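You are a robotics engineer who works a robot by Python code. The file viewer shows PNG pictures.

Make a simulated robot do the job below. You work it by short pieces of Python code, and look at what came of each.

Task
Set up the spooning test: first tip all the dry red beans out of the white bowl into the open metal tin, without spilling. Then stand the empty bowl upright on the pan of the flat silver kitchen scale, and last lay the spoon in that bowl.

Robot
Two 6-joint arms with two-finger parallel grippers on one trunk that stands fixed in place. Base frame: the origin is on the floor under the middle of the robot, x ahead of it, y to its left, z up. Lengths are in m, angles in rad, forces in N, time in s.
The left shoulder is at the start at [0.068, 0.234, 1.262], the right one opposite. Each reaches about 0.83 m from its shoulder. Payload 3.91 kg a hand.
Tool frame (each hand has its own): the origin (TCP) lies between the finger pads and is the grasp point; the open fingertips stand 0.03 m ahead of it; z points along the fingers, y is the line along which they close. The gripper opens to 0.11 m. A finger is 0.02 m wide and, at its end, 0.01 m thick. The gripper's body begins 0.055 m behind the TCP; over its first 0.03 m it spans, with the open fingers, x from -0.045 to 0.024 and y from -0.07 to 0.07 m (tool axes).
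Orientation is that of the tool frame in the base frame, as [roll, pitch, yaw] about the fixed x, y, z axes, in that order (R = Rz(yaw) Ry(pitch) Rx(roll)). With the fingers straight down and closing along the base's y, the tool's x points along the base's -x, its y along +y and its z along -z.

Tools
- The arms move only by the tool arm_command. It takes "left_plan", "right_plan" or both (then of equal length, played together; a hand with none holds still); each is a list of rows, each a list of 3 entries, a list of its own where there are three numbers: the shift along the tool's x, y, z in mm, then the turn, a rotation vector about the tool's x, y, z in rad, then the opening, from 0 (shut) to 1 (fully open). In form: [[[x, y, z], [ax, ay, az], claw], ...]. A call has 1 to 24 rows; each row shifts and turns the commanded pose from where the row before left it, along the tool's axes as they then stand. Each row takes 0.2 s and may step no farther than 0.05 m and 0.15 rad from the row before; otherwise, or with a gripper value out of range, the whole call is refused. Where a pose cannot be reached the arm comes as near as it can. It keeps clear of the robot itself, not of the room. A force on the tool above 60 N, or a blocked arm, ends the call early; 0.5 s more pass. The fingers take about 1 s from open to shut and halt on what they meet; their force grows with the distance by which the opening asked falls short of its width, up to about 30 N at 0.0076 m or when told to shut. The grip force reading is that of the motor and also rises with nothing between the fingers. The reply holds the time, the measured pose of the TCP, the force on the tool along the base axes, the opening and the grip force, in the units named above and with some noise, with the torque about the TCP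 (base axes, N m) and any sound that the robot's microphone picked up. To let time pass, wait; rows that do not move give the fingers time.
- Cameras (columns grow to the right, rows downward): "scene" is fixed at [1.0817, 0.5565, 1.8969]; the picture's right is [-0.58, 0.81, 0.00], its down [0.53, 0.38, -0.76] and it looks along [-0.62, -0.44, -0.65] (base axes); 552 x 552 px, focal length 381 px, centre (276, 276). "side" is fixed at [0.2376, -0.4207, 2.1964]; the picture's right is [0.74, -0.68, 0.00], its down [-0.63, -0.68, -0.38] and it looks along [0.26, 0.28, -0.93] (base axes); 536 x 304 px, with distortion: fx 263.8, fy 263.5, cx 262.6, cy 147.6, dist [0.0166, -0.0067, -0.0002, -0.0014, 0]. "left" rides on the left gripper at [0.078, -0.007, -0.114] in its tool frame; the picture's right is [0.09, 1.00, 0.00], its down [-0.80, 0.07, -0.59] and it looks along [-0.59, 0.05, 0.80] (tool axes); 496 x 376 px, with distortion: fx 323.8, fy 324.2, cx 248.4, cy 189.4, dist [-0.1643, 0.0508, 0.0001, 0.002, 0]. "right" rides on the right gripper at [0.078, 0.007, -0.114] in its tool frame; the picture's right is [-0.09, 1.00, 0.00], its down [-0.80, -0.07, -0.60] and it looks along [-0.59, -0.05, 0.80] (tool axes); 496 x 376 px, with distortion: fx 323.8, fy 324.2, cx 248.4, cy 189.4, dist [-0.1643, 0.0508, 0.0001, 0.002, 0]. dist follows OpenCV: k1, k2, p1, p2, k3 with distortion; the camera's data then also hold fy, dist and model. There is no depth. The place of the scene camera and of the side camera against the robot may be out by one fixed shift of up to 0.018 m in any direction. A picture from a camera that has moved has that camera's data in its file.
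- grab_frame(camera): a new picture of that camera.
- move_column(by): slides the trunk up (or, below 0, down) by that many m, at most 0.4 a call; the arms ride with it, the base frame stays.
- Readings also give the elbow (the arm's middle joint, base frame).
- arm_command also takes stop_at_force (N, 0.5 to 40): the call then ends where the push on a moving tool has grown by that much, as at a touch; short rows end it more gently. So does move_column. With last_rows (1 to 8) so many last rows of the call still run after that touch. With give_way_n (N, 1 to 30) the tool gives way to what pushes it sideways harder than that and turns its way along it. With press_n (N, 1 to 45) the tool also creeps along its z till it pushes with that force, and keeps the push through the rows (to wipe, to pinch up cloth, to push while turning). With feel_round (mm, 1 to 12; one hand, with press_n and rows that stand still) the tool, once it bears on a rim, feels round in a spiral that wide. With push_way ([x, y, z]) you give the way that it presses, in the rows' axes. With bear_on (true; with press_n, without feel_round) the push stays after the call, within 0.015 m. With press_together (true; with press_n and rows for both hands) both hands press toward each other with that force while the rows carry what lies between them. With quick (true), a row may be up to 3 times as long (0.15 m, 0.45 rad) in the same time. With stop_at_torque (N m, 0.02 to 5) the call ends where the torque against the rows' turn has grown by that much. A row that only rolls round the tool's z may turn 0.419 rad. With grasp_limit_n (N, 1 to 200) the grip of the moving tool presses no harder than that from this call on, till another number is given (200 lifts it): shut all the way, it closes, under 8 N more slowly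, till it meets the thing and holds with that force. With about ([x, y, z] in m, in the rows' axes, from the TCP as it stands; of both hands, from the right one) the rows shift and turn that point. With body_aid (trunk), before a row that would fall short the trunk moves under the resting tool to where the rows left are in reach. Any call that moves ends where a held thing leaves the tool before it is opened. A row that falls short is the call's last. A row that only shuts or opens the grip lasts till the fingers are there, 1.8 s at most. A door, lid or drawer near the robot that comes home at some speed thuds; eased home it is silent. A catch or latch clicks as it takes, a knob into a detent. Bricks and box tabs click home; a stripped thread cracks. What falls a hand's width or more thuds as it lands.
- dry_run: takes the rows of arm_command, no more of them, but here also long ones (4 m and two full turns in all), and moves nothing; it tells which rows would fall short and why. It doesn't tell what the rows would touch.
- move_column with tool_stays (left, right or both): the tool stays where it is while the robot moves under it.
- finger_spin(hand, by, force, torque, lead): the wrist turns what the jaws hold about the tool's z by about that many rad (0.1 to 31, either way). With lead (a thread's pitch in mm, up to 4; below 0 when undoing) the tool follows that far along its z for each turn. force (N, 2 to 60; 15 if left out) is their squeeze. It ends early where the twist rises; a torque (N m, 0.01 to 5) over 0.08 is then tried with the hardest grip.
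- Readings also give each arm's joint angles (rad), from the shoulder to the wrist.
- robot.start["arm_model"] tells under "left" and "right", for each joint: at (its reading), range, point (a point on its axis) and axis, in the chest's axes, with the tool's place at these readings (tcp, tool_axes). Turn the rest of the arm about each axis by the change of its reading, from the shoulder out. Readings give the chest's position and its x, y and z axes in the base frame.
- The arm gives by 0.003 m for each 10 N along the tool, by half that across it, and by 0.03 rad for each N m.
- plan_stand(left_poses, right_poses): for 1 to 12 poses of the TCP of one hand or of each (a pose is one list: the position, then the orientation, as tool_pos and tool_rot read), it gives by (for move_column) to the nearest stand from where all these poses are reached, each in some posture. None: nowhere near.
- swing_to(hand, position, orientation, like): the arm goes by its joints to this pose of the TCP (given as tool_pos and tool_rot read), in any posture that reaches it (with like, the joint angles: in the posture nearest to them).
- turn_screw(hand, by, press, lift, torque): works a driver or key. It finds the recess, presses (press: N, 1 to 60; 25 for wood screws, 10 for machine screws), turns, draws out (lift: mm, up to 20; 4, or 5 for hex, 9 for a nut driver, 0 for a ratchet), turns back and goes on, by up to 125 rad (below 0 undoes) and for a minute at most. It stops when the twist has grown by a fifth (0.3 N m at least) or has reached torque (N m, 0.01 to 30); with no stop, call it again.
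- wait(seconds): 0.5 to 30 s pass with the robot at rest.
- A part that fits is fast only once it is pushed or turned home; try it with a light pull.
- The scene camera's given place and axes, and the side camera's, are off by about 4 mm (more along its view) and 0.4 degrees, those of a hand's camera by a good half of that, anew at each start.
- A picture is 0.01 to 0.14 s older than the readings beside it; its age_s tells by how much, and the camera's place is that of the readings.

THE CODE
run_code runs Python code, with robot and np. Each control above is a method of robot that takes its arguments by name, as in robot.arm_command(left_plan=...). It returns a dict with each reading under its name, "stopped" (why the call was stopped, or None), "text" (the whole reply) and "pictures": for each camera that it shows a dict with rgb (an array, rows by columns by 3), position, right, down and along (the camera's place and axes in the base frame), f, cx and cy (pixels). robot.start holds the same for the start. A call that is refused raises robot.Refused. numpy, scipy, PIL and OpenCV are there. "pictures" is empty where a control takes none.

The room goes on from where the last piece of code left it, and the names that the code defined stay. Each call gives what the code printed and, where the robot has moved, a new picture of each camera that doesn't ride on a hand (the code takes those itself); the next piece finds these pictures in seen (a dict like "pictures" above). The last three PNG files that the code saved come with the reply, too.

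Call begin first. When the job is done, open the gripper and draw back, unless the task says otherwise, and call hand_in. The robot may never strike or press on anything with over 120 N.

Request:
begin()

```text
The code runs in /workdir/runs/start0.
time_s: 0.0
left_tool_pos: [0.4693, 0.6424, 1.2915]
left_tool_rot: [3.14, 0.0, 3.141]
left_ft_force: [-0.5, -0.5, 0.6]
left_wrist_torque: [0.01, -0.01, 0.0]
left_width: 0.1102
left_grip_force: 0.0
left_joint angles: [-0.782, 2.499, 0.0, 0.749, -0.389, 1.56, 2.508]
left_elbow: [0.2366, 0.4633, 1.4702]
right_tool_pos: [0.2902, -0.3759, 1.2926]
right_tool_rot: [-3.14, -0.003, -3.141]
right_ft_force: [-0.5, -0.2, -0.4]
right_wrist_torque: [0.04, -0.01, 0.02]
right_width: 0.11
right_grip_force: 0.1
right_joint angles: [0.651, 1.951, 0.0, 2.203, -0.866, 1.843, -2.368]
right_elbow: [0.0799, -0.5592, 1.3904]
trunk travel left (down, up): [-0.752, 0.188]
chest position: [0.0038, 0.0002, 1.2562]
chest axes: [[1.0, 0.0004, -0.0028], [-0.0004, 1.0, -0.0003], [0.0028, 0.0003, 1.0]]
at 0 s; pictures: scene, side
```

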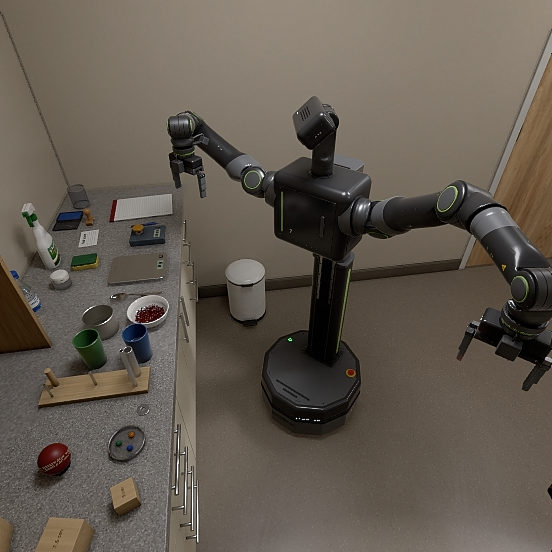

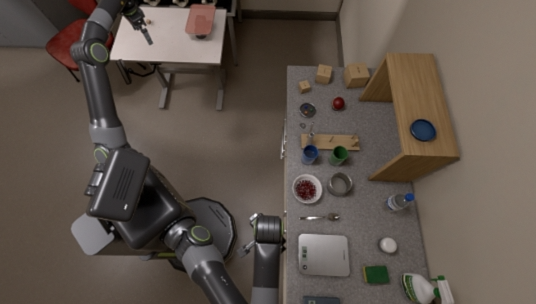

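```python
from PIL import Image
import cv2
print(robot.start.keys())
for k,v in robot.start['pictures'].items():
    print(k,{a:b for a,b in v.items() if a!='rgb'})
print(robot.start['arm_model'])
print(robot.start['text'])
P=robot.start['pictures']
def crop(p,box,s,name):
    im=Image.fromarray(p['rgb']).crop(box)
    im=im.resize((int(im.width*s),int(im.height*s)),Image.LANCZOS); im.save(name)
crop(P['scene'],(0,170,220,420),4,'a.png')
crop(P['side'],(260,120,460,304),5,'b.png')
```

```text
dict_keys(['stopped', 'text', 'time_s', 'left_tool_pos', 'left_tool_rot', 'left_ft_force', 'left_wrist_torque', 'left_width', 'left_grip_force', 'left_joint angles', 'left_elbow', 'right_tool_pos', 'right_tool_rot', 'right_ft_force', 'right_wrist_torque', 'right_width', 'right_grip_force', 'right_joint angles', 'right_elbow', 'trunk travel left (down, up)', 'chest position', 'chest axes', 'pictures', 'arm_model'])
scene {'position': array([1.0817, 0.5565, 1.8969]), 'right': array([-0.5837,  0.812 ,  0.    ]), 'down': array([ 0.5269,  0.3788, -0.7609]), 'along': array([-0.6178, -0.4441, -0.6489]), 'f': 381.2, 'cx': 276.0, 'cy': 276.0, 'age_s': 0.074}
right {'position': array([ 0.2134, -0.3701,  1.4084]), 'right': array([8.800e-02, 9.961e-01, 7.000e-04]), 'down': array([ 0.8016, -0.0713,  0.5936]), 'along': array([ 0.5914, -0.0516, -0.8047]), 'f': 323.8, 'cx': 248.4, 'cy': 189.4, 'fy': 324.2, 'dist': array([-1.643e-01,  5.080e-02,  1.000e-04,  2.000e-03,  0.000e+00]), 'model': 'radial', 'age_s': 0.069}
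left {'position': array([0.3928, 0.634 , 1.4058]), 'right': array([-8.810e-02,  9.961e-01,  4.000e-04]), 'down': array([0.8012, 0.0707, 0.5941]), 'along': array([ 0.5919,  0.0526, -0.8043]), 'f': 323.8, 'cx': 248.4, 'cy': 189.4, 'fy': 324.2, 'dist': array([-1.643e-01,  5.080e-02,  1.000e-04,  2.000e-03,  0.000e+00]), 'model': 'radial', 'age_s': 0.093}
side {'position': array([ 0.2376, -0.4207,  2.1964]), 'right': array([ 0.7351, -0.6779,  0.    ]), 'down': array([-0.6279, -0.6809, -0.3769]), 'along': array([ 0.2555,  0.2771, -0.9263]), 'f': 263.8, 'cx': 262.6, 'cy': 147.6, 'fy': 263.5, 'dist': array([ 0.0166, -0.0067, -0.0002, -0.0014,  0.    ]), 'model': 'radial', 'age_s': 0.083}
{'left': {'at': [-0.78278, 2.49914, 0.0, 0.74857, -0.38834, 1.56102, 2.50856], 'range': [[-1.15192, 2.96706], [-0.40143, 2.56563], [0.0, 0.0], [0.03491, 2.51327], [-2.86234, 2.86234], [-2.00713, 2.00713], [-3.00197, 3.00197]], 'point': [[0.0765, 0.1646, 0.0004], [0.0642, 0.2334, 0.0053], [0.1105, 0.301, 0.0709], [0.2327, 0.4623, 0.2105], [0.3032, 0.5234, 0.2284], [0.4623, 0.6399, 0.2273], [0.4626, 0.6399, 0.1723]], 'axis': [[0.0007, -0.9688, -0.2477], [0.7109, 0.1747, -0.6813], [0.0, 0.0, 0.0], [-0.548, 0.7447, -0.3809], [-0.8068, -0.5908, 0.0057], [-0.5908, 0.8068, -0.0025], [-0.0048, -0.0004, 1.0]], 'slides': [False, False, False, False, False, False, False], 'tcp': [0.4632, 0.64, 0.0373], 'tool_axes': [[-1.0, 0.0009, -0.0048], [0.0009, 1.0, 0.0004], [0.0048, 0.0004, -1.0]]}, 'right': {'at': [0.65118, 1.95041, 0.0, 2.20243, -0.86499, 1.84272, -2.36789], 'range': [[-1.15192, 2.96706], [-0.40143, 2.56563], [0.0, 0.0], [0.03491, 2.51327], [-2.86234, 2.86234], [-2.00713, 2.00713], [-3.00197, 3.00197]], 'point': [[0.0765, -0.1654, 0.0004], [0.087, -0.2345, 0.0038], [0.0786, -0.3327, 0.04], [0.0751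, -0.5589, 0.1362], [0.147, -0.5097, 0.174], [0.2825, -0.377, 0.2277], [0.2828, -0.3769, 0.1727]], 'axis': [[-0.0007, -0.969, 0.2471], [-0.7937, -0.1498, -0.5895], [0.0, 0.0, 0.0], [-0.6031, 0.3202, 0.7306], [0.6874, 0.6732, 0.2724], [-0.6991, 0.715, -0.0026], [0.0046, 0.0009, -1.0]], 'slides': [False, False, False, False, False, False, False], 'tcp': [0.2834, -0.3768, 0.0377], 'tool_axes': [[-1.0, -0.0004, -0.0046], [-0.0004, 1.0, 0.0009], [0.0046, 0.0009, -1.0]]}}
time_s: 0.0
left_tool_pos: [0.4693, 0.6424, 1.2915]
left_tool_rot: [3.14, 0.0, 3.141]
left_ft_force: [-0.5, -0.5, 0.6]
left_wrist_torque: [0.01, -0.01, 0.0]
left_width: 0.1102
left_grip_force: 0.0
left_joint angles: [-0.782, 2.499, 0.0, 0.749, -0.389, 1.56, 2.508]
left_elbow: [0.2366, 0.4633, 1.4702]
right_tool_pos: [0.2902, -0.3759, 1.2926]
right_tool_rot: [-3.14, -0.003, -3.141]
right_ft_force: [-0.5, -0.2, -0.4]
right_wrist_torque: [0.04, -0.01, 0.02]
right_width: 0.11
right_grip_force: 0.1
right_joint angles: [0.651, 1.951, 0.0, 2.203, -0.866, 1.843, -2.368]
right_elbow: [0.0799, -0.5592, 1.3904]
trunk travel left (down, up): [-0.752, 0.188]
chest position: [0.0038, 0.0002, 1.2562]
chest axes: [[1.0, 0.0004, -0.0028], [-0.0004, 1.0, -0.0003], [0.0028, 0.0003, 1.0]]
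at 0 s; pictures: a.png, b.png
```

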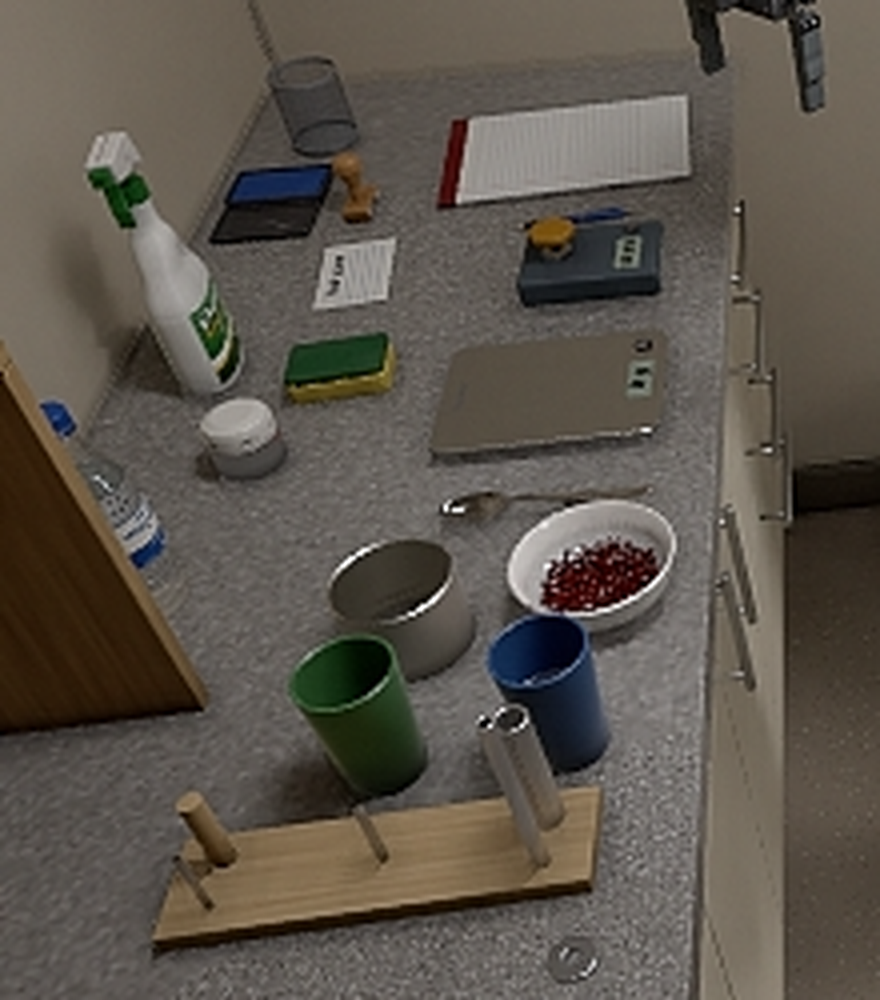

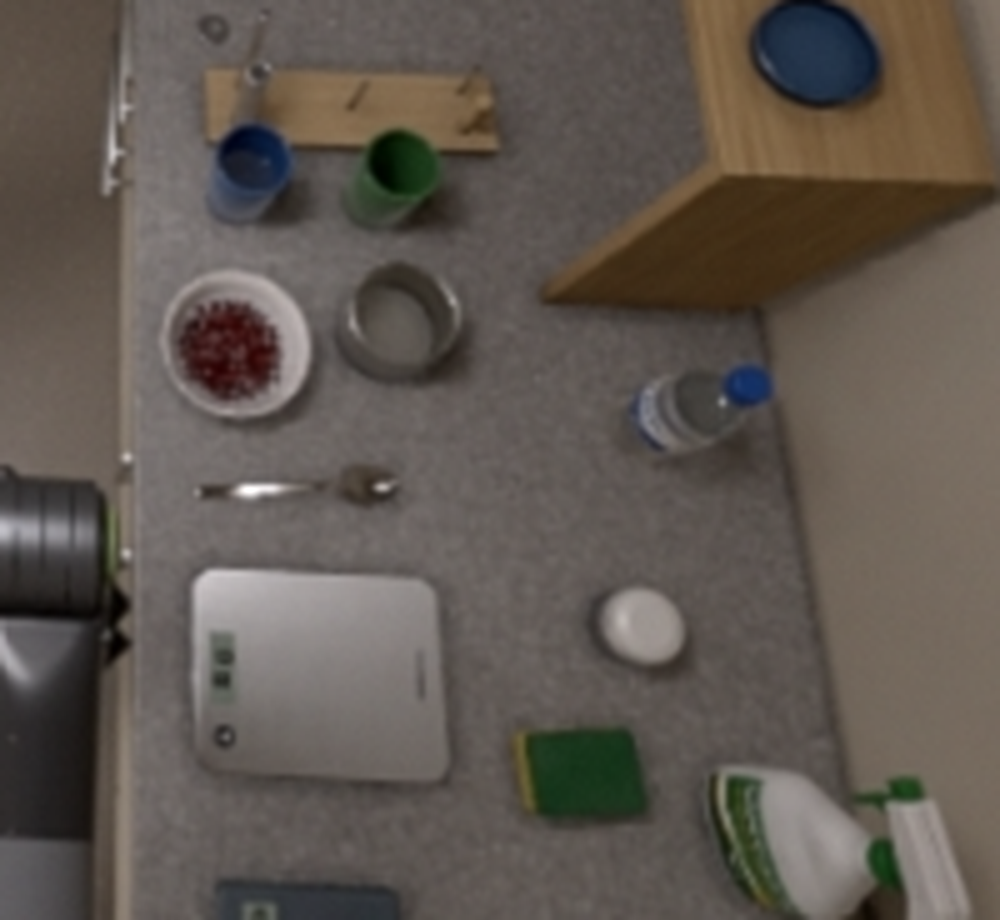

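```python
from scipy.spatial.transform import Rotation as Rot
def ray(p,u,v):
    K=np.array([[p['f'],0,p['cx']],[0,p.get('fy',p['f']),p['cy']],[0,0,1]])
    d=p.get('dist',np.zeros(5))
    n=cv2.undistortPointsIter(np.array([[[u,v]]],float),K,np.array(d,float),None,None,(3,100,1e-9))[0,0]
    r=p['right']*n[0]+p['down']*n[1]+p['along']
    return np.array(p['position']),r/np.linalg.norm(r)
def proj(p,X):
    X=np.atleast_2d(X)-p['position']
    c=np.stack([X@p['right'],X@p['down'],X@p['along']],1)
    K=np.array([[p['f'],0,p['cx']],[0,p.get('fy',p['f']),p['cy']],[0,0,1]])
    d=p.get('dist',np.zeros(5))
    return cv2.projectPoints(c,np.zeros(3),np.zeros(3),K,np.array(d,float))[0][:,0]
def tri(*obs):
    A=np.zeros((3,3));b=np.zeros(3);rs=[]
    for p,u,v in obs:
        o,d=ray(p,u,v);M=np.eye(3)-np.outer(d,d);A+=M;b+=M@o;rs.append((o,M))
    X=np.linalg.solve(A,b)
    return X,[round(float(np.linalg.norm(M@(X-o))),4) for o,M in rs]
def onz(p,u,v,z):
    o,d=ray(p,u,v);return o+d*(z-o[2])/d[2]
np.set_printoptions(precision=4,suppress=True)
def S(x,y): return (P['scene'],x/4-.5,170+y/4-.5)
def D(x,y): return (P['side'],260+x/5-.5,120+y/5-.5)
for n,a,b in [('bowl rim c',(592,560),(236,343)),('tin rim c',(392,580),(405,318)),('spoon tip',(442,510),(400,486)),('spoon end',(650,489),(197,491)),('scale btn',(644,345),(225,736)),('scale disp',(640,378),(222,672)),('blue rim',(540,652),(253,160)),('green rim',(346,673),(401,165)),('bottle cap',(55,412),(749,384)),('shelf corner',(207,706),(543,297)),('jar',(238,420),(643,625)),('board',(600,790),(207,145))]:
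    print(n,*tri(S(*a),D(*b)))
Image.fromarray(P['right']['rgb']).resize((992,752),Image.LANCZOS).save('a.png')
```

```text
bowl rim c [ 0.5909 -0.3448  0.9564] [0.0023, 0.0023]
tin rim c [ 0.7168 -0.4371  0.9823] [0.0033, 0.0033]
spoon tip [ 0.6131 -0.5408  0.9242] [0.0039, 0.0039]
spoon end [ 0.4734 -0.416   0.9128] [0.0019, 0.0019]
scale btn [ 0.3377 -0.5772  0.9283] [0.0038, 0.0038]
scale disp [ 0.3744 -0.5405  0.9251] [0.0026, 0.0026]
blue rim [ 0.7125 -0.2368  1.0225] [0.0024, 0.0024]
green rim [ 0.8108 -0.3358  1.0245] [0.0029, 0.0029]
bottle cap [ 0.8204 -0.6586  1.1269] [0.0054, 0.0054]
shelf corner [ 0.8629 -0.5171  0.9087] [0.0045, 0.0045]
jar [ 0.668  -0.7592  0.9635] [0.0034, 0.0034]
board [ 0.7319 -0.1773  0.9202] [0.0014, 0.0014]
at 0 s; pictures: a.png
```

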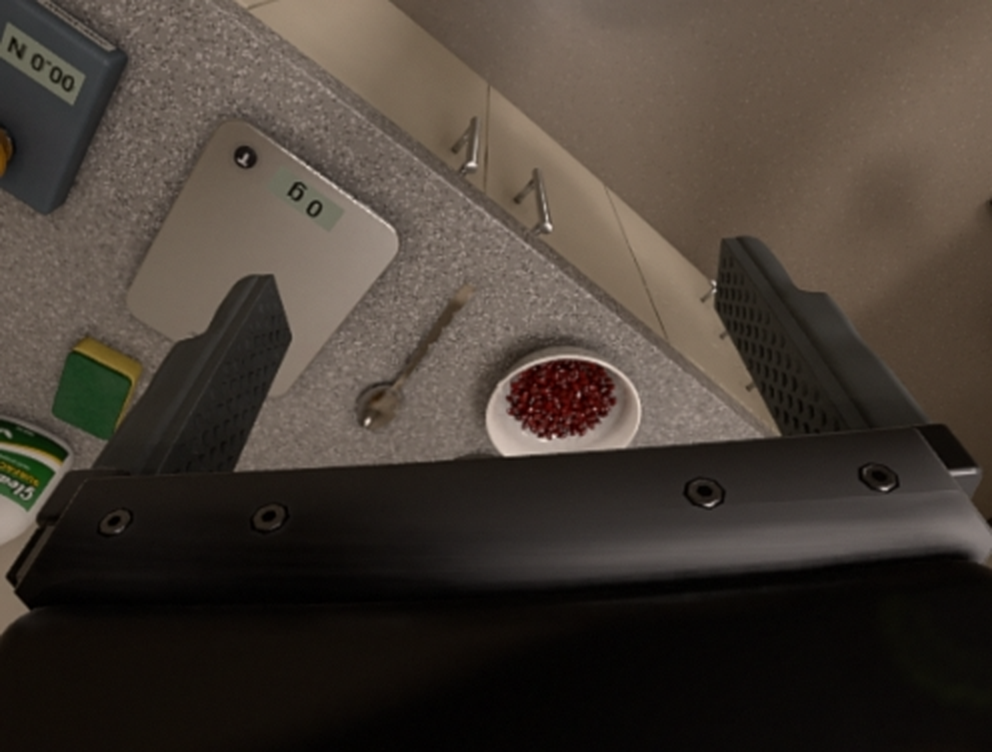

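```python
last=dict(robot.start)
def upd(r):
    global last
    if 'right_tool_pos' in r: last=r
    return r
def pose():
    return np.array(last['right_tool_pos']),Rot.from_euler('xyz',last['right_tool_rot']).as_matrix()
def show(r=None):
    r=r or last
    print('stop',r['stopped'],'t',r['time_s'],'pos',np.array(r['right_tool_pos']),'rot',np.array(r['right_tool_rot']),'F',np.array(r['right_ft_force']),'T',np.array(r['right_wrist_torque']),'w',r['right_width'],'g',r['right_grip_force'],'q',np.array(r['right_joint angles']),'elb',np.array(r['right_elbow']),'chest',r['chest position'][2])
claw=1.0
def rows_from(p0,R0,poses,c):
    rows=[]
    for p,R in poses:
        rows.append([(R0.T@(p-p0)*1000).tolist(),Rot.from_matrix(R0.T@R).as_rotvec().tolist(),c]);p0,R0=p,R
    return rows
def interp(p0,R0,p1,R1,ds=0.03,da=0.1,smooth=True):
    rv=Rot.from_matrix(R0.T@R1).as_rotvec()
    k=1.5 if smooth else 1
    n=max(1,int(np.ceil(k*max(np.linalg.norm(p1-p0)/ds,np.linalg.norm(rv)/da))))
    ts=np.arange(1,n+1)/n
    if smooth: ts=3*ts**2-2*ts**3
    return [(p0+(p1-p0)*t,R0@Rot.from_rotvec(rv*t).as_matrix()) for t in ts]
def play(poses,c=None,**kw):
    global claw
    if c is not None: claw=c
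    p0,R0=pose()
    rows=rows_from(p0,R0,poses,claw)
    for i in range(0,len(rows),24):
        r=upd(robot.arm_command(right_plan=rows[i:i+24],**kw))
        if r['stopped']: print('STOPPED',r['text']);break
    return r
def goto(p,R=None,ds=0.03,da=0.1,c=None,smooth=True,**kw):
    p0,R0=pose()
    if R is None:R=R0
    return play(interp(p0,R0,np.array(p,float),R,ds,da,smooth),c,**kw)
def Rz_(a): return Rot.from_euler('z',a,degrees=True).as_matrix()
def Rax(ax,a): 
    ax=np.array(ax,float);return Rot.from_rotvec(ax/np.linalg.norm(ax)*np.radians(a)).as_matrix()
Rdown=np.diag([-1.,1,-1])
def Rdn(yaw,pitch=0):  # yaw: heading the camera looks to; pitch>0: fingers point outward along heading
    return Rz_(yaw)@Rax([0,1,0],-pitch)@Rdown
def grab(cam='right',name=None,s=2):
    r=robot.grab_frame(camera=cam);p=r['pictures'][cam]
    if name: Image.fromarray(p['rgb']).resize((p['rgb'].shape[1]*s,p['rgb'].shape[0]*s),Image.LANCZOS).save(name)
    return p
AM=robot.start['arm_model']['right']
def fk(q,chest=None):
    Rr=np.eye(3);t=np.zeros(3);pts=[]
    for i in range(7):
        pt=np.array(AM['point'][i]);pts.append(Rr@pt+t)
        if i==2: continue
        Ri=Rot.from_rotvec(np.array(AM['axis'][i])/np.linalg.norm(AM['axis'][i])*(q[i]-AM['at'][i])).as_matrix()
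        t=t+Rr@(pt-Ri@pt);Rr=Rr@Ri
    C=np.array(last['chest axes']).T;c=np.array(last['chest position']) if chest is None else np.array([0.0038,0.0002,chest])
    return C@(Rr@np.array(AM['tcp'])+t)+c, C@Rr@np.array(AM['tool_axes']).T, [C@x+c for x in pts]
print(fk(last['right_joint angles']),pose())
r=goto([0.47,-0.33,1.17],Rdn(-20,0));show()
V1=grab(name='a.png')
print(fk(last['right_joint angles'])[:2],pose())
```

```text
(array([ 0.2874, -0.3767,  1.2932]), array([[-1.    , -0.0007,  0.002 ],
       [-0.0007,  1.    , -0.0011],
       [-0.002 , -0.0011, -1.    ]]), [array([ 0.0804, -0.1652,  1.2564]), array([ 0.0909, -0.2343,  1.2598]), array([ 0.0826, -0.3324,  1.2961]), array([ 0.0794, -0.5586,  1.3925]), array([ 0.1514, -0.5093,  1.43  ]), array([ 0.287 , -0.3765,  1.4832]), array([ 0.2871, -0.3765,  1.4282])]) (array([ 0.2902, -0.3759,  1.2926]), array([[-1.    , -0.0006, -0.003 ],
       [-0.0006,  1.    , -0.0016],
       [ 0.003 , -0.0016, -1.    ]]))
stop None t 2.5 pos [ 0.3659 -0.3571  1.2404] rot [3.137 0.003 2.994] F [ 0.  -0.4 -0.8] T [-0.03 -0.01  0.  ] w 0.11 g 0.1 q [-0.021  2.539  0.     2.114 -0.677  1.105 -2.669] elb [ 0.105  -0.4346  1.5445] chest 1.2563
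(array([ 0.3623, -0.3579,  1.2399]), array([[-0.989 ,  0.1477,  0.0042],
       [ 0.1477,  0.989 ,  0.008 ],
       [-0.0029,  0.0086, -1.    ]])) (array([ 0.3659, -0.3571,  1.2404]), array([[-0.9891,  0.147 ,  0.0036],
       [ 0.1471,  0.9891,  0.0041],
       [-0.003 ,  0.0046, -1.    ]]))
at 2 s; pictures: scene, side, a.png
```

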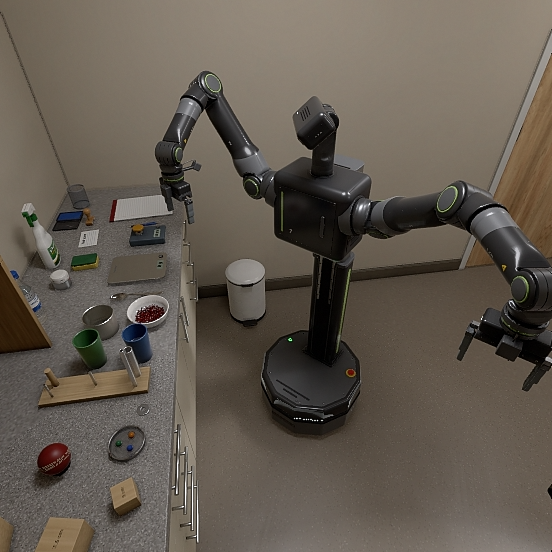

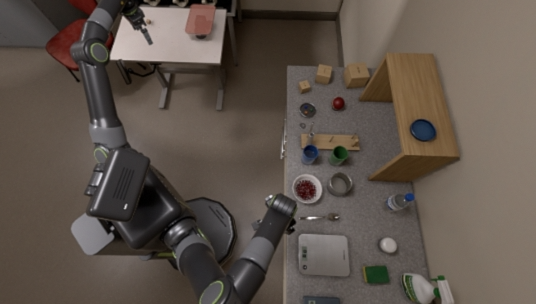

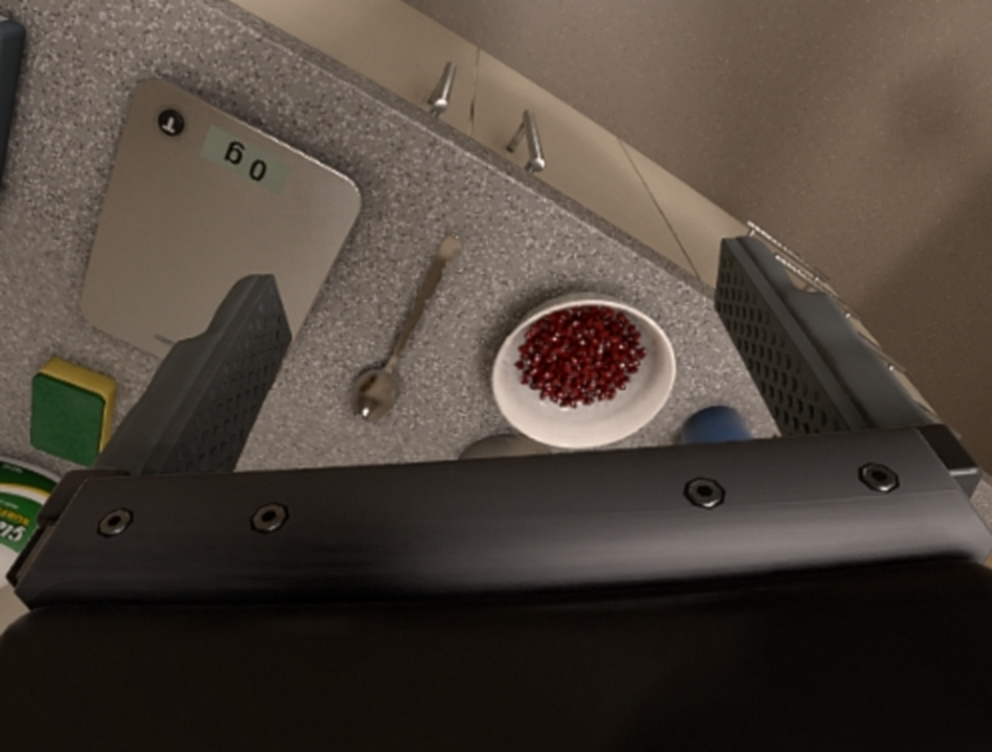

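```python
print(r['text'])
from scipy.optimize import least_squares
idx=[0,1,3,4,5,6]
RNG=np.array(AM['range'])[idx]
_pt=np.array(AM['point']);_ax=np.array(AM['axis']);_at=np.array(AM['at'])
for i in idx:_ax[i]/=np.linalg.norm(_ax[i])
def _rod(a,t):
    K=np.array([[0,-a[2],a[1]],[a[2],0,-a[0]],[-a[1],a[0],0]]);return np.eye(3)+np.sin(t)*K+(1-np.cos(t))*K@K
_TA=np.array(AM['tool_axes']).T;_tcp=np.array(AM['tcp'])
def fk6(q,ch):
    Rr=np.eye(3);t=np.array([0.0068,0.0004,ch]);pts=[];axs=[]
    for k,i in enumerate(idx):
        pts.append(Rr@_pt[i]+t);axs.append(Rr@_ax[i])
        Ri=_rod(_ax[i],q[k]-_at[i]);t=t+Rr@(_pt[i]-Ri@_pt[i]);Rr=Rr@Ri
    return Rr@_tcp+t,Rr@_TA,np.array(pts),np.array(axs)
def ik1(p,R,q0,ch,it=60):
    q=np.array(q0,float)
    for _ in range(it):
        pp,RR,pts,axs=fk6(q,ch)
        e=np.r_[p-pp,0.3*cv2.Rodrigues(R@RR.T)[0].ravel()]
        if np.linalg.norm(e)<1e-4:return q,True
        J=np.vstack([np.cross(axs,pp-pts).T,0.3*axs.T])
        dq=J.T@np.linalg.solve(J@J.T+1e-4*np.eye(6),e)
        m=np.abs(dq).max()
        if m>0.5:dq*=0.5/m
        q=q+dq
    return q,False
def margin(q): return float(np.min(np.minimum(q-RNG[:,0],RNG[:,1]-q)))
rng=np.random.default_rng(0)
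def ikall(p,R,ch,n=30):
    out=[]
    for _ in range(n):
        q,ok=ik1(np.array(p),R,rng.uniform(RNG[:,0],RNG[:,1]),ch)
        if not ok:continue
        mid=RNG.mean(1);q=(q-mid+np.pi)%(2*np.pi)-np.pi+mid
        if margin(q)>0 and not any(np.abs(q-o).max()<0.05 for o in out):out.append(q)
    return out
def q6(): return np.array(last['right_joint angles'])[idx]
for ch in [1.44,1.35,1.256,1.15,1.05,0.95]:
    print(ch)
    for p,R in [([0.47,-0.33,1.17],Rdn(-20)),([0.53,-0.33,0.95],Rdn(70)),([0.53,-0.33,0.95],Rdn(-110))]:
        for q in ikall(p,R,ch): print('  ',p,q,round(margin(q),2),fk6(q,ch)[2][2])
```

```text
time_s: 2.5
left_tool_pos: [0.4692, 0.6428, 1.2915]
left_tool_rot: [3.14, -0.002, 3.141]
left_ft_force: [-0.5, 0.9, -1.0]
left_wrist_torque: [-0.03, -0.03, -0.02]
left_width: 0.1102
left_grip_force: 0.1
left_joint angles: [-0.784, 2.499, 0.0, 0.747, -0.387, 1.562, 2.508]
left_elbow: [0.2366, 0.4633, 1.4702]
right_tool_pos: [0.3659, -0.3571, 1.2404]
right_tool_rot: [3.137, 0.003, 2.994]
right_ft_force: [0.0, -0.4, -0.8]
right_wrist_torque: [-0.03, -0.01, 0.0]
right_width: 0.11
right_grip_force: 0.1
right_joint angles: [-0.021, 2.539, 0.0, 2.114, -0.677, 1.105, -2.669]
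right_elbow: [0.105, -0.4346, 1.5445]
right hand out of reach, approached as far as the arm can: row 6 (row 6: joint 2 at its end (1 is at the shoulder); short by 0.015 m and 0.017 rad)
right joints allow a turn about the tool's z of: [5.585, -0.175]
trunk travel left (down, up): [-0.752, 0.188]
chest position: [0.0038, 0.0004, 1.2563]
chest axes: [[1.0, 0.0, -0.0028], [0.0, 1.0, -0.0005], [0.0028, 0.0005, 1.0]]
1.44
   [0.53, -0.33, 0.95] [ 0.3817  0.2881  1.2583  0.2858 -1.6438 -1.2159] 0.36 [ 0.2394 -0.326   1.138 ]
   [0.53, -0.33, 0.95] [ 0.3813  0.2881  1.2589 -2.8558  1.6439  1.9256] 0.01 [ 0.2393 -0.326   1.1379]
   [0.53, -0.33, 0.95] [ 0.3817  0.2882  1.2584  0.2859 -1.6438  1.9256] 0.36 [ 0.2394 -0.326   1.138 ]
   [0.53, -0.33, 0.95] [ 0.3813  0.2882  1.2588 -2.8557  1.6438 -1.2161] 0.01 [ 0.2393 -0.3261  1.138 ]
1.35
   [0.53, -0.33, 0.95] [ 0.4184  0.3518  1.4995  0.3643 -1.9118 -1.1398] 0.1 [ 0.2509 -0.3457  1.0606]
   [0.53, -0.33, 0.95] [ 0.418   0.3519  1.5001 -2.7773  1.9118  2.0017] 0.09 [ 0.2508 -0.3458  1.0606]
   [0.53, -0.33, 0.95] [ 0.4181  0.352   1.5    -2.7772  1.9118 -1.1398] 0.09 [ 0.2508 -0.3458  1.0606]
   [0.53, -0.33, 0.95] [ 0.4185  0.3519  1.4994  0.3644 -1.9117  2.0017] 0.1 [ 0.2509 -0.3458  1.0607]
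1.256
1.15
1.05
0.95
at 2 s; pictures: none, as the robot has not moved
```

```python
for ch in [1.44,1.38]:
    print(ch)
    for p,R in [([0.40,-0.35,1.25],Rdn(-20,30)),([0.47,-0.33,1.17],Rdn(-20,20)),([0.55,-0.35,1.12],Rdn(-20,15)),([0.55,-0.35,1.12],Rdn(-20,0)),([0.55,-0.35,1.12],Rax([0.3,1,0],-30)@Rdn(160,0)),([0.55,-0.35,1.12],Rax([0.3,1,0],-45)@Rdn(160,0)),([0.63,-0.38,1.12],Rax([0.3,1,0],-30)@Rdn(70,0))]:
        for q in ikall(p,R,ch): print('  ',p,q,round(margin(q),2),fk6(q,ch)[2][2])
        print()
```

```text
1.44


   [0.55, -0.35, 1.12] [ 0.4286  0.4402  1.7343  0.3615 -1.9047  0.4853] 0.1 [ 0.2523 -0.374   1.1638]
   [0.55, -0.35, 1.12] [ 0.4282  0.4403  1.7347 -2.7801  1.9046 -2.6563] 0.08 [ 0.2522 -0.374   1.1638]


   [0.55, -0.35, 1.12] [ 0.3001  0.4158  1.8833  0.2391 -1.6769 -2.6509] 0.33 [ 0.2104 -0.3708  1.1419]

   [0.55, -0.35, 1.12] [ 0.1728  0.3587  1.9679  0.071  -1.3981 -2.6572] 0.34 [ 0.1667 -0.3556  1.1214]

   [0.63, -0.38, 1.12] [ 0.4876  0.4497  1.5399  0.2752 -1.5305 -1.1485] 0.48 [ 0.2705 -0.3744  1.1754]

1.38




   [0.55, -0.35, 1.12] [ 0.3951  0.4896  1.9648  0.3259 -1.8425 -2.5941] 0.16 [ 0.2401 -0.3908  1.106 ]
   [0.55, -0.35, 1.12] [ 0.3947  0.4898  1.9654 -2.8155  1.8425  0.5476] 0.05 [ 0.2399 -0.3909  1.106 ]

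   [0.55, -0.35, 1.12] [ 0.2652  0.4374  2.0698  0.1448 -1.5879 -2.6147] 0.39 [ 0.1981 -0.3788  1.0809]

   [0.63, -0.38, 1.12] [ 0.5616  0.5058  1.6201 -2.809   1.6805  2.0229] 0.05 [ 0.2905 -0.3884  1.138 ]
   [0.63, -0.38, 1.12] [ 0.562   0.5057  1.6197  0.3325 -1.6806 -1.1186] 0.33 [ 0.2906 -0.3883  1.1381]
at 2 s; pictures: none, as the robot has not moved
```

```python
r=upd(robot.move_column(by=0.18));show()
ch=last['chest position'][2]
pt,Rt=np.array([0.55,-0.35,1.28]),Rax([0.3,1,0],-50)@Rdn(160,0)
for q in ikall(pt,Rt,ch):
    print(q,margin(q))
    for t in np.linspace(0,1,8):
        a=fk6(q6()*(1-t)+q*t,ch);print('   ',a[0],a[2][2],a[2][4])
```

```text
stop None t 5.2 pos [ 0.3677 -0.3575  1.4198] rot [3.137 0.002 2.994] F [-0.3  0.5  0. ] T [0.   0.03 0.01] w 0.11 g 0.1 q [-0.021  2.538  0.     2.114 -0.681  1.103 -2.667] elb [ 0.1044 -0.4336  1.7256] chest 1.4377
[ 0.4374  0.5712  2.1994  0.2498 -1.7954 -2.5274] 0.21170713629170534
    [ 0.3659 -0.3584  1.422 ] [ 0.107  -0.4338  1.7258] [ 0.3639 -0.3597  1.612 ]
    [ 0.4326 -0.309   1.4365] [ 0.0969 -0.5056  1.6605] [ 0.3563 -0.3976  1.5863]
    [ 0.4877 -0.2991  1.492 ] [ 0.0988 -0.5562  1.5779] [ 0.3549 -0.4214  1.5512]
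    [ 0.5255 -0.3398  1.5378] [ 0.1136 -0.5812  1.4858] [ 0.36   -0.4293  1.5115]
    [ 0.5502 -0.4037  1.5322] [ 0.14   -0.5784  1.3925] [ 0.3706 -0.4205  1.4725]
    [ 0.5661 -0.4444  1.4668] [ 0.175  -0.5477  1.3066] [ 0.3846 -0.3959  1.4389]
    [ 0.5697 -0.427   1.3686] [ 0.2136 -0.4914  1.2352] [ 0.399  -0.3574  1.4145]
    [ 0.55 -0.35  1.28] [ 0.2502 -0.4139  1.1841] [ 0.4106 -0.3082  1.4022]
at 5 s; pictures: scene, side
```

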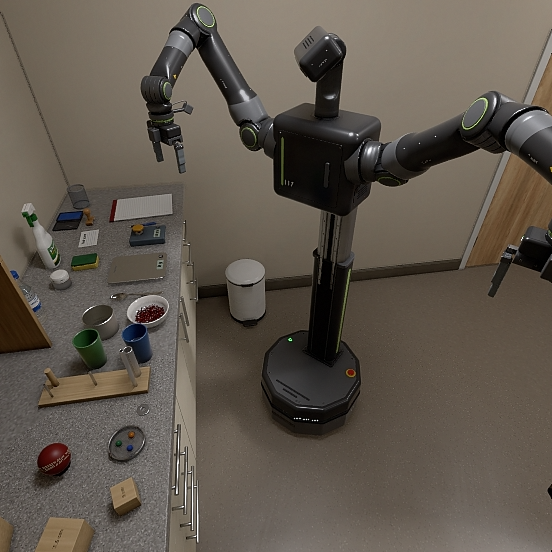

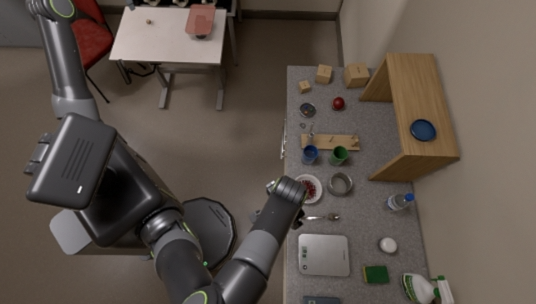

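```python
def q7(q): return [float(q[0]),float(q[1]),0.0]+[float(x) for x in q[2:]]
def eul(R): return Rot.from_matrix(R).as_euler('xyz').tolist()
r=upd(robot.swing_to(hand='right',position=pt.tolist(),orientation=eul(Rt),like=q7(q)));show()
print(r['text'])
V2=grab(name='a.png')
def check(poses,q=None,ch=None,verbose=False):
    q=q6() if q is None else q; ch=last['chest position'][2] if ch is None else ch
    m=9
    for p,R in poses:
        q,ok=ik1(p,R,q,ch)
        if not ok: print('unreachable',p);return -1,q
        m=min(m,margin(q))
        if verbose: print(p,q,round(margin(q),2))
    return m,q
def safe_goto(p,R=None,**kw):
    p0,R0=pose();R=R0 if R is None else R
    m,q=check(interp(p0,R0,np.array(p,float),R))
    if m<0.04: print('NOT GOING, margin',m,q);return None
    r=goto(p,R,**kw)
    if 'out of reach' in r['text']: print(r['text'])
    show();return r
```

```text
Traceback (most recent call last):
  File "code7", line 4, in <module>
    r=upd(robot.swing_to(hand='right',position=pt.tolist(),orientation=eul(Rt),like=q7(q)));show()
          ~~~~~~~~~~~~~~^^^^^^^^^^^^^^^^^^^^^^^^^^^^^^^^^^^^^^^^^^^^^^^^^^^^^^^^^^^^^^^^^^
Refused: it found no way there; nothing moved
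at 5 s; pictures: scene, side
```

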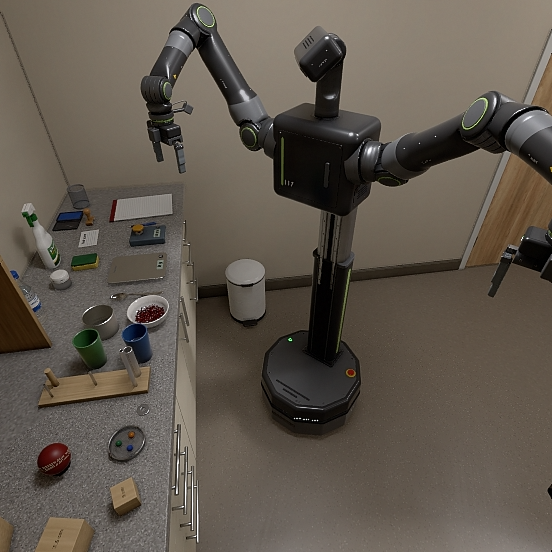

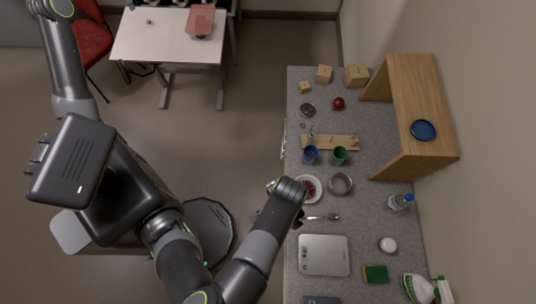

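```python
def check(poses,q=None,ch=None,verbose=False):
    q=q6() if q is None else q; ch=last['chest position'][2] if ch is None else ch
    m=9
    for p,R in poses:
        q,ok=ik1(p,R,q,ch)
        if not ok: print('unreachable',p);return -1,q
        m=min(m,margin(q))
        if verbose: print(p,q,round(margin(q),2))
    return m,q
def safe_goto(p,R=None,**kw):
    p0,R0=pose();R=R0 if R is None else R
    m,q=check(interp(p0,R0,np.array(p,float),R))
    if m<0.04: print('NOT GOING, margin',m,q);return None
    r=goto(p,R,**kw)
    if 'out of reach' in r['text']: print(r['text'])
    show();return r
qa=q6();qb=q.copy()
for t in [0.3,0.65,1.0]:
    qq=qa*(1-t)+qb*t;a=fk6(qq,ch)
    try:
        r=upd(robot.swing_to(hand='right',position=a[0].tolist(),orientation=eul(a[1]),like=q7(qq)));show()
    except robot.Refused as e:
        print(t,e);break
V2=grab(name='a.png')
```

```text
stop None t 7.1 pos [ 0.4962 -0.3008  1.4972] rot [1.839 0.231 2.357] F [0.1 0.1 0.2] T [ 0.01 -0.03  0.01] w 0.11 g 0.0 q [ 0.082  1.998  0.     2.135 -0.12   0.213 -2.894] elb [ 0.0966 -0.5514  1.5824] chest 1.4377
0.65 it found no way there; nothing moved
at 7 s; pictures: scene, side, a.png
```

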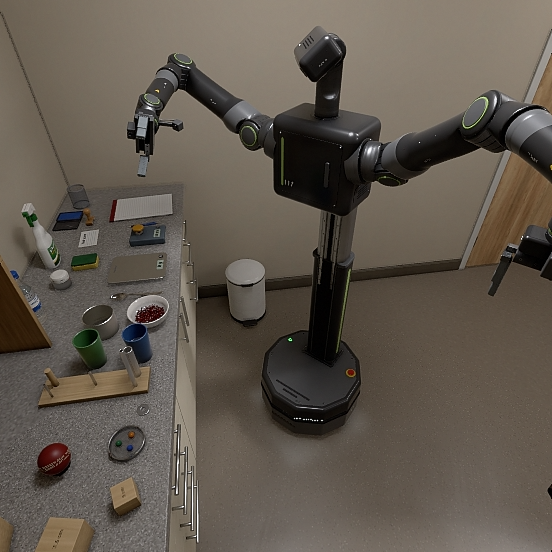

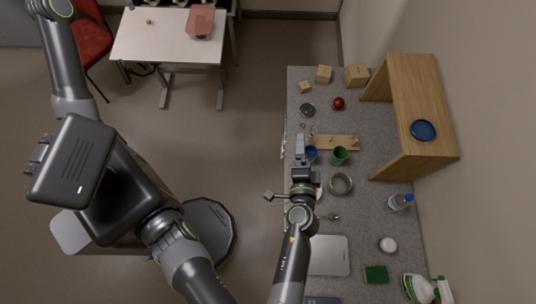

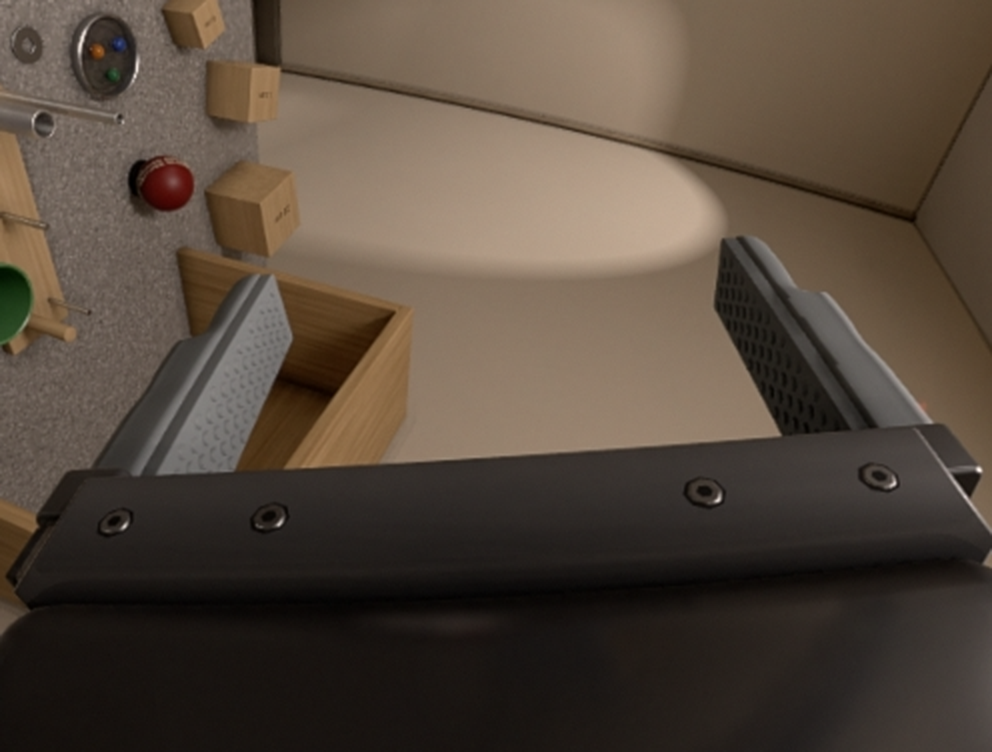

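```python
for t in [1.0,0.9,0.8,0.72]:
    qq=qa*(1-t)+qb*t;a=fk6(qq,ch)
    try:
        r=upd(robot.swing_to(hand='right',position=a[0].tolist(),orientation=eul(a[1]),like=q7(qq)));show();break
    except robot.Refused as e:
        print(t,e)
V2=grab(name='a.png')
```

```text
1.0 it found no way there; nothing moved
0.9 it found no way there; nothing moved
0.8 it found no way there; nothing moved
0.72 it found no way there; nothing moved
at 7 s; pictures: scene, side, a.png
```

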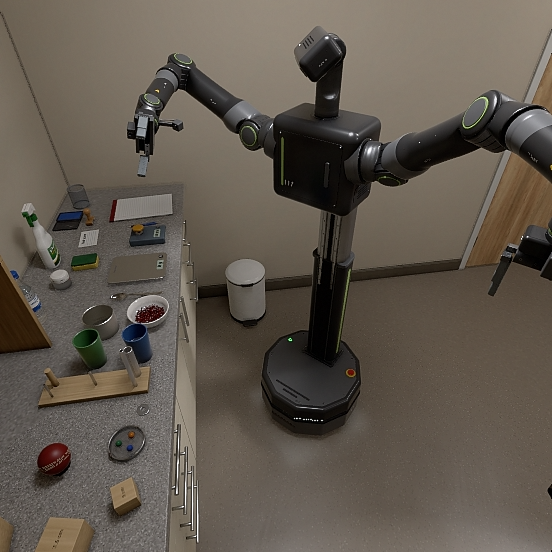

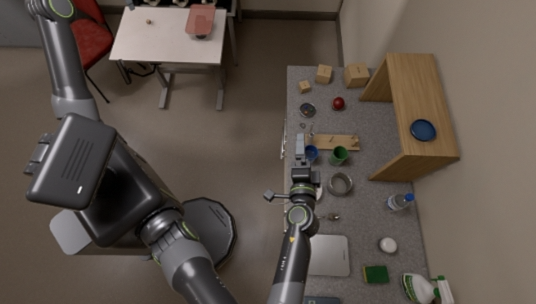

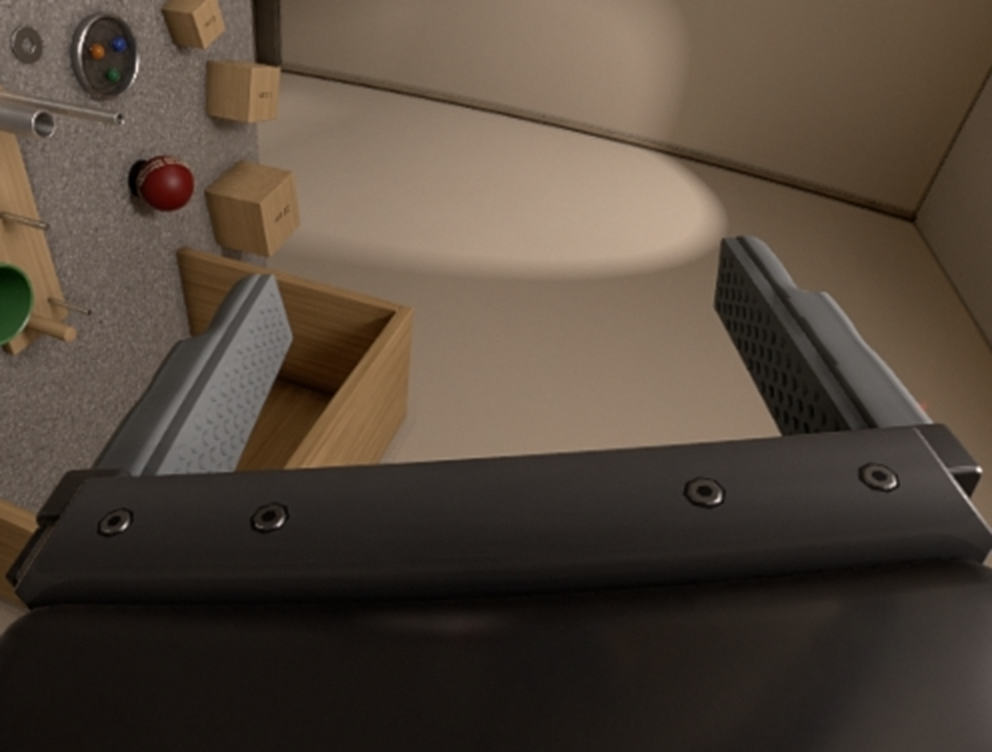

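```python
def dry(poses):
    p0,R0=pose()
    r=robot.dry_run(right_plan=rows_from(p0,R0,poses,claw));return r
for t in [1.0,0.8,0.65,0.5]:
    qq=qa*(1-t)+qb*t;a=fk6(qq,ch)
    print(t,qq,a[0]);print(dry([(a[0],a[1])])['text'])
    print(robot.plan_stand(right_poses=[a[0].tolist()+eul(a[1])])['text'])
for p,R in [([0.53,-0.33,0.95],Rdn(70)),([0.53,-0.33,0.95],Rax([0.3,1,0],-25)@Rdn(70))]:
    print(dry([(np.array(p),R)])['text'])
    print(robot.plan_stand(right_poses=[p+eul(R)])['text'])
```

```text
1.0 [ 0.4374  0.5712  2.1994  0.2498 -1.7954 -2.5274] [ 0.55 -0.35  1.28]
right hand would fall short: row 1 (row 1: joint 2 at its end (1 is at the shoulder); short by 0.123 m and 1.326 rad; another posture of the arm reaches the last pose; with body_aid the robot looks for a place from which the rows are in reach)
by: 0.0
0.8 [ 0.3458  0.9646  2.1823  0.0636 -1.2157 -2.5553] [ 0.5704 -0.4419  1.4091]
right hand would fall short: row 1 (row 1: the arm can't take that pose from this posture; short by 0.173 m and 1.868 rad; another posture of the arm reaches the last pose; with body_aid the robot looks for a place from which the rows are in reach)
by: 0.0
0.65 [ 0.277   1.2596  2.1695 -0.076  -0.781  -2.5762] [ 0.56   -0.4318  1.5025]
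right hand would fall short: row 1 (row 1: the arm can't take that pose from this posture; short by 0.136 m and 1.344 rad; another posture of the arm reaches the last pose; with body_aid the robot looks for a place from which the rows are in reach)
by: 0.0
0.5 [ 0.2082  1.5546  2.1567 -0.2156 -0.3462 -2.5972] [ 0.5391 -0.3716  1.5429]
right hand would fall short: row 1 (row 1: the arm can't take that pose from this posture; short by 0.084 m and 0.768 rad; another posture of the arm reaches the last pose; with body_aid the robot looks for a place from which the rows are in reach)
by: 0.0
right hand would fall short: row 1 (row 1: joint 6 at its end (1 is at the shoulder); short by 0.541 m and 2.094 rad; another posture of the arm reaches the last pose; with body_aid the robot looks for a place from which the rows are in reach)
by: -0.1
right hand would fall short: row 1 (row 1: joint 6 at its end (1 is at the shoulder); short by 0.538 m and 2.199 rad; another posture of the arm reaches the last pose; with body_aid the robot looks for a place from which the rows are in reach)
by: 0.0
at 7 s; pictures: scene, side
```

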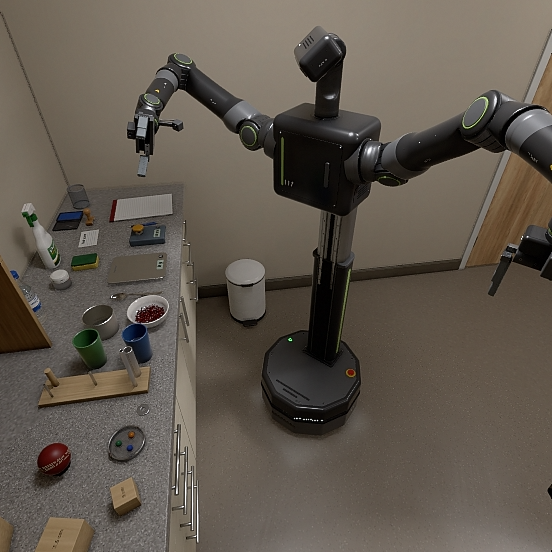

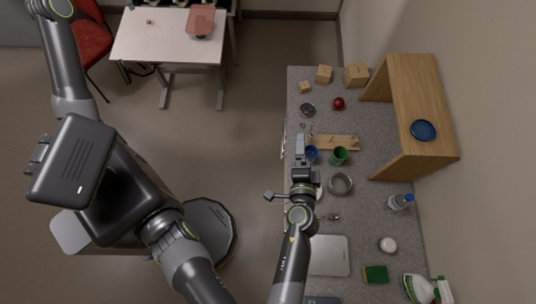

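```python
done=False
cands=[[0.44,0.57,2.2,0.25,-1.79,-2.53],[0.6,0.6,2.0,0.2,-1.5,-1.2],[0.6,0.7,1.9,0.1,-1.2,-2.0],[0.6,0.8,2.0,0.0,-0.8,-2.5],[0.5,0.9,2.1,0.0,0.3,-2.5],[0.7,0.5,1.8,0.2,-1.3,-1.2],[0.8,0.5,1.6,0.2,-1.3,-1.2]]
for qq in cands:
    qq=np.array(qq);a=fk6(qq,ch)
    path=np.array([fk6(q6()*(1-t)+qq*t,ch)[0] for t in np.linspace(0,1,20)])
    d=path[-1]-path[0];d/=np.linalg.norm(d);rel=path-path[0]
    print(qq,a[0],'dev',np.linalg.norm(rel-np.outer(rel@d,d),axis=1).max(),'minz',path[:,2].min())
    if a[0][2]<1.27: continue
    for like in [q7(qq),None]:
        try:
            kw={'like':like} if like else {}
            r=upd(robot.swing_to(hand='right',position=a[0].tolist(),orientation=eul(a[1]),**kw));show();done=True;break
        except robot.Refused as e:
            print('  ',like is None,e)
    if done:break
```

```text
[ 0.44  0.57  2.2   0.25 -1.79 -2.53] [ 0.5512 -0.3488  1.2818] dev 0.1378151578115504 minz 1.281789230843781
   False it found no way there; nothing moved
   True it found no way there; nothing moved
[ 0.6  0.6  2.   0.2 -1.5 -1.2] [ 0.6333 -0.3647  1.3583] dev 0.14535369394286404 minz 1.3583485101025081
   False it found no way there; nothing moved
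   True it found no way there; nothing moved
[ 0.6  0.7  1.9  0.1 -1.2 -2. ] [ 0.66   -0.4154  1.4068] dev 0.12486343127405174 minz 1.4068253393786805
   False it found no way there; nothing moved
   True it found no way there; nothing moved
[ 0.6  0.8  2.   0.  -0.8 -2.5] [ 0.6323 -0.3841  1.5243] dev 0.06517790825610932 minz 1.5001649677441566
   False it found no way there; nothing moved
   True it found no way there; nothing moved
[ 0.5  0.9  2.1  0.   0.3 -2.5] [ 0.4807 -0.2474  1.5885] dev 0.008159747973497394 minz 1.5001649677441566
   False it found no way there; nothing moved
   True it found no way there; nothing moved
[ 0.7  0.5  1.8  0.2 -1.3 -1.2] [ 0.6956 -0.3358  1.3696] dev 0.16829320769472353 minz 1.3695933582958504
   False it found no way there; nothing moved
   True it found no way there; nothing moved
[ 0.8  0.5  1.6  0.2 -1.3 -1.2] [ 0.7326 -0.3555  1.365 ] dev 0.20116699277475433 minz 1.3650405371807783
   False it found no way there; nothing moved
   True it found no way there; nothing moved
at 7 s; pictures: scene, side
```

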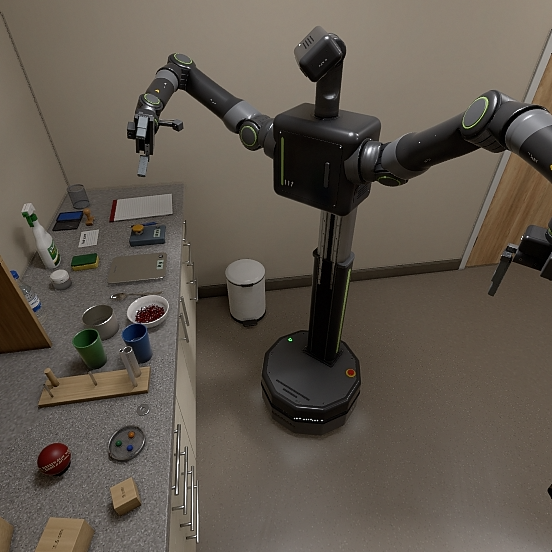

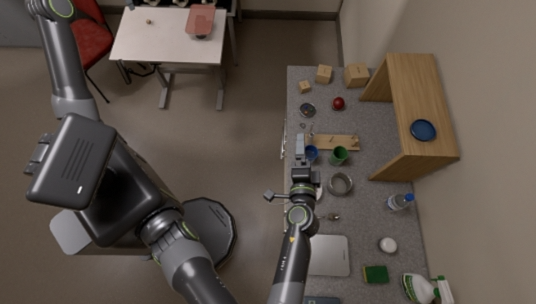

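```python
def jpath(qs,n):
    out=[]
    for a,b in zip(qs[:-1],qs[1:]):
        for t in np.arange(1,n+1)/n:
            f=fk6(np.array(a)*(1-t)+np.array(b)*t,ch);out.append((f[0],f[1]))
    return out
print(fk6(q6(),ch)[:2],pose())
for qq in [[0.5,0.9,2.1,0.0,0.3,-2.5],[0.44,0.57,2.2,0.25,-1.79,-2.53],[0.6,0.6,2.0,0.2,-1.5,-1.2],[0.5,0.5,2.0,0,0.2,-2.8],[0.5,0.5,2.0,0,-0.5,-2.8]]:
    ps=jpath([q6(),qq],24)
    rws=rows_from(*pose(),ps,1.0)
    print(qq,max(np.linalg.norm(x[0]) for x in rws),max(np.linalg.norm(x[1]) for x in rws))
    print(dry(ps)['text'])
```

```text
(array([ 0.4938, -0.3004,  1.5002]), array([[-0.6892,  0.025 ,  0.7241],
       [ 0.6862,  0.3434,  0.6413],
       [-0.2326,  0.9389, -0.2538]])) (array([ 0.4962, -0.3008,  1.4972]), array([[-0.6889,  0.031 ,  0.7242],
       [ 0.6878,  0.3435,  0.6395],
       [-0.229 ,  0.9386, -0.258 ]]))
[0.5, 0.9, 2.1, 0.0, 0.3, -2.5] 7.2295669046046855 0.06327343597976548
every row is in reach
[0.44, 0.57, 2.2, 0.25, -1.79, -2.53] 23.78451571366366 0.12195535975413764
every row is in reach
[0.6, 0.6, 2.0, 0.2, -1.5, -1.2] 23.60558934925474 0.15676371315124385
every row is in reach
[0.5, 0.5, 2.0, 0, 0.2, -2.8] 8.719887904175973 0.07258573457840047
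every row is in reach
[0.5, 0.5, 2.0, 0, -0.5, -2.8] 14.934195278574451 0.08361646044147701
every row is in reach
at 7 s; pictures: scene, side
```

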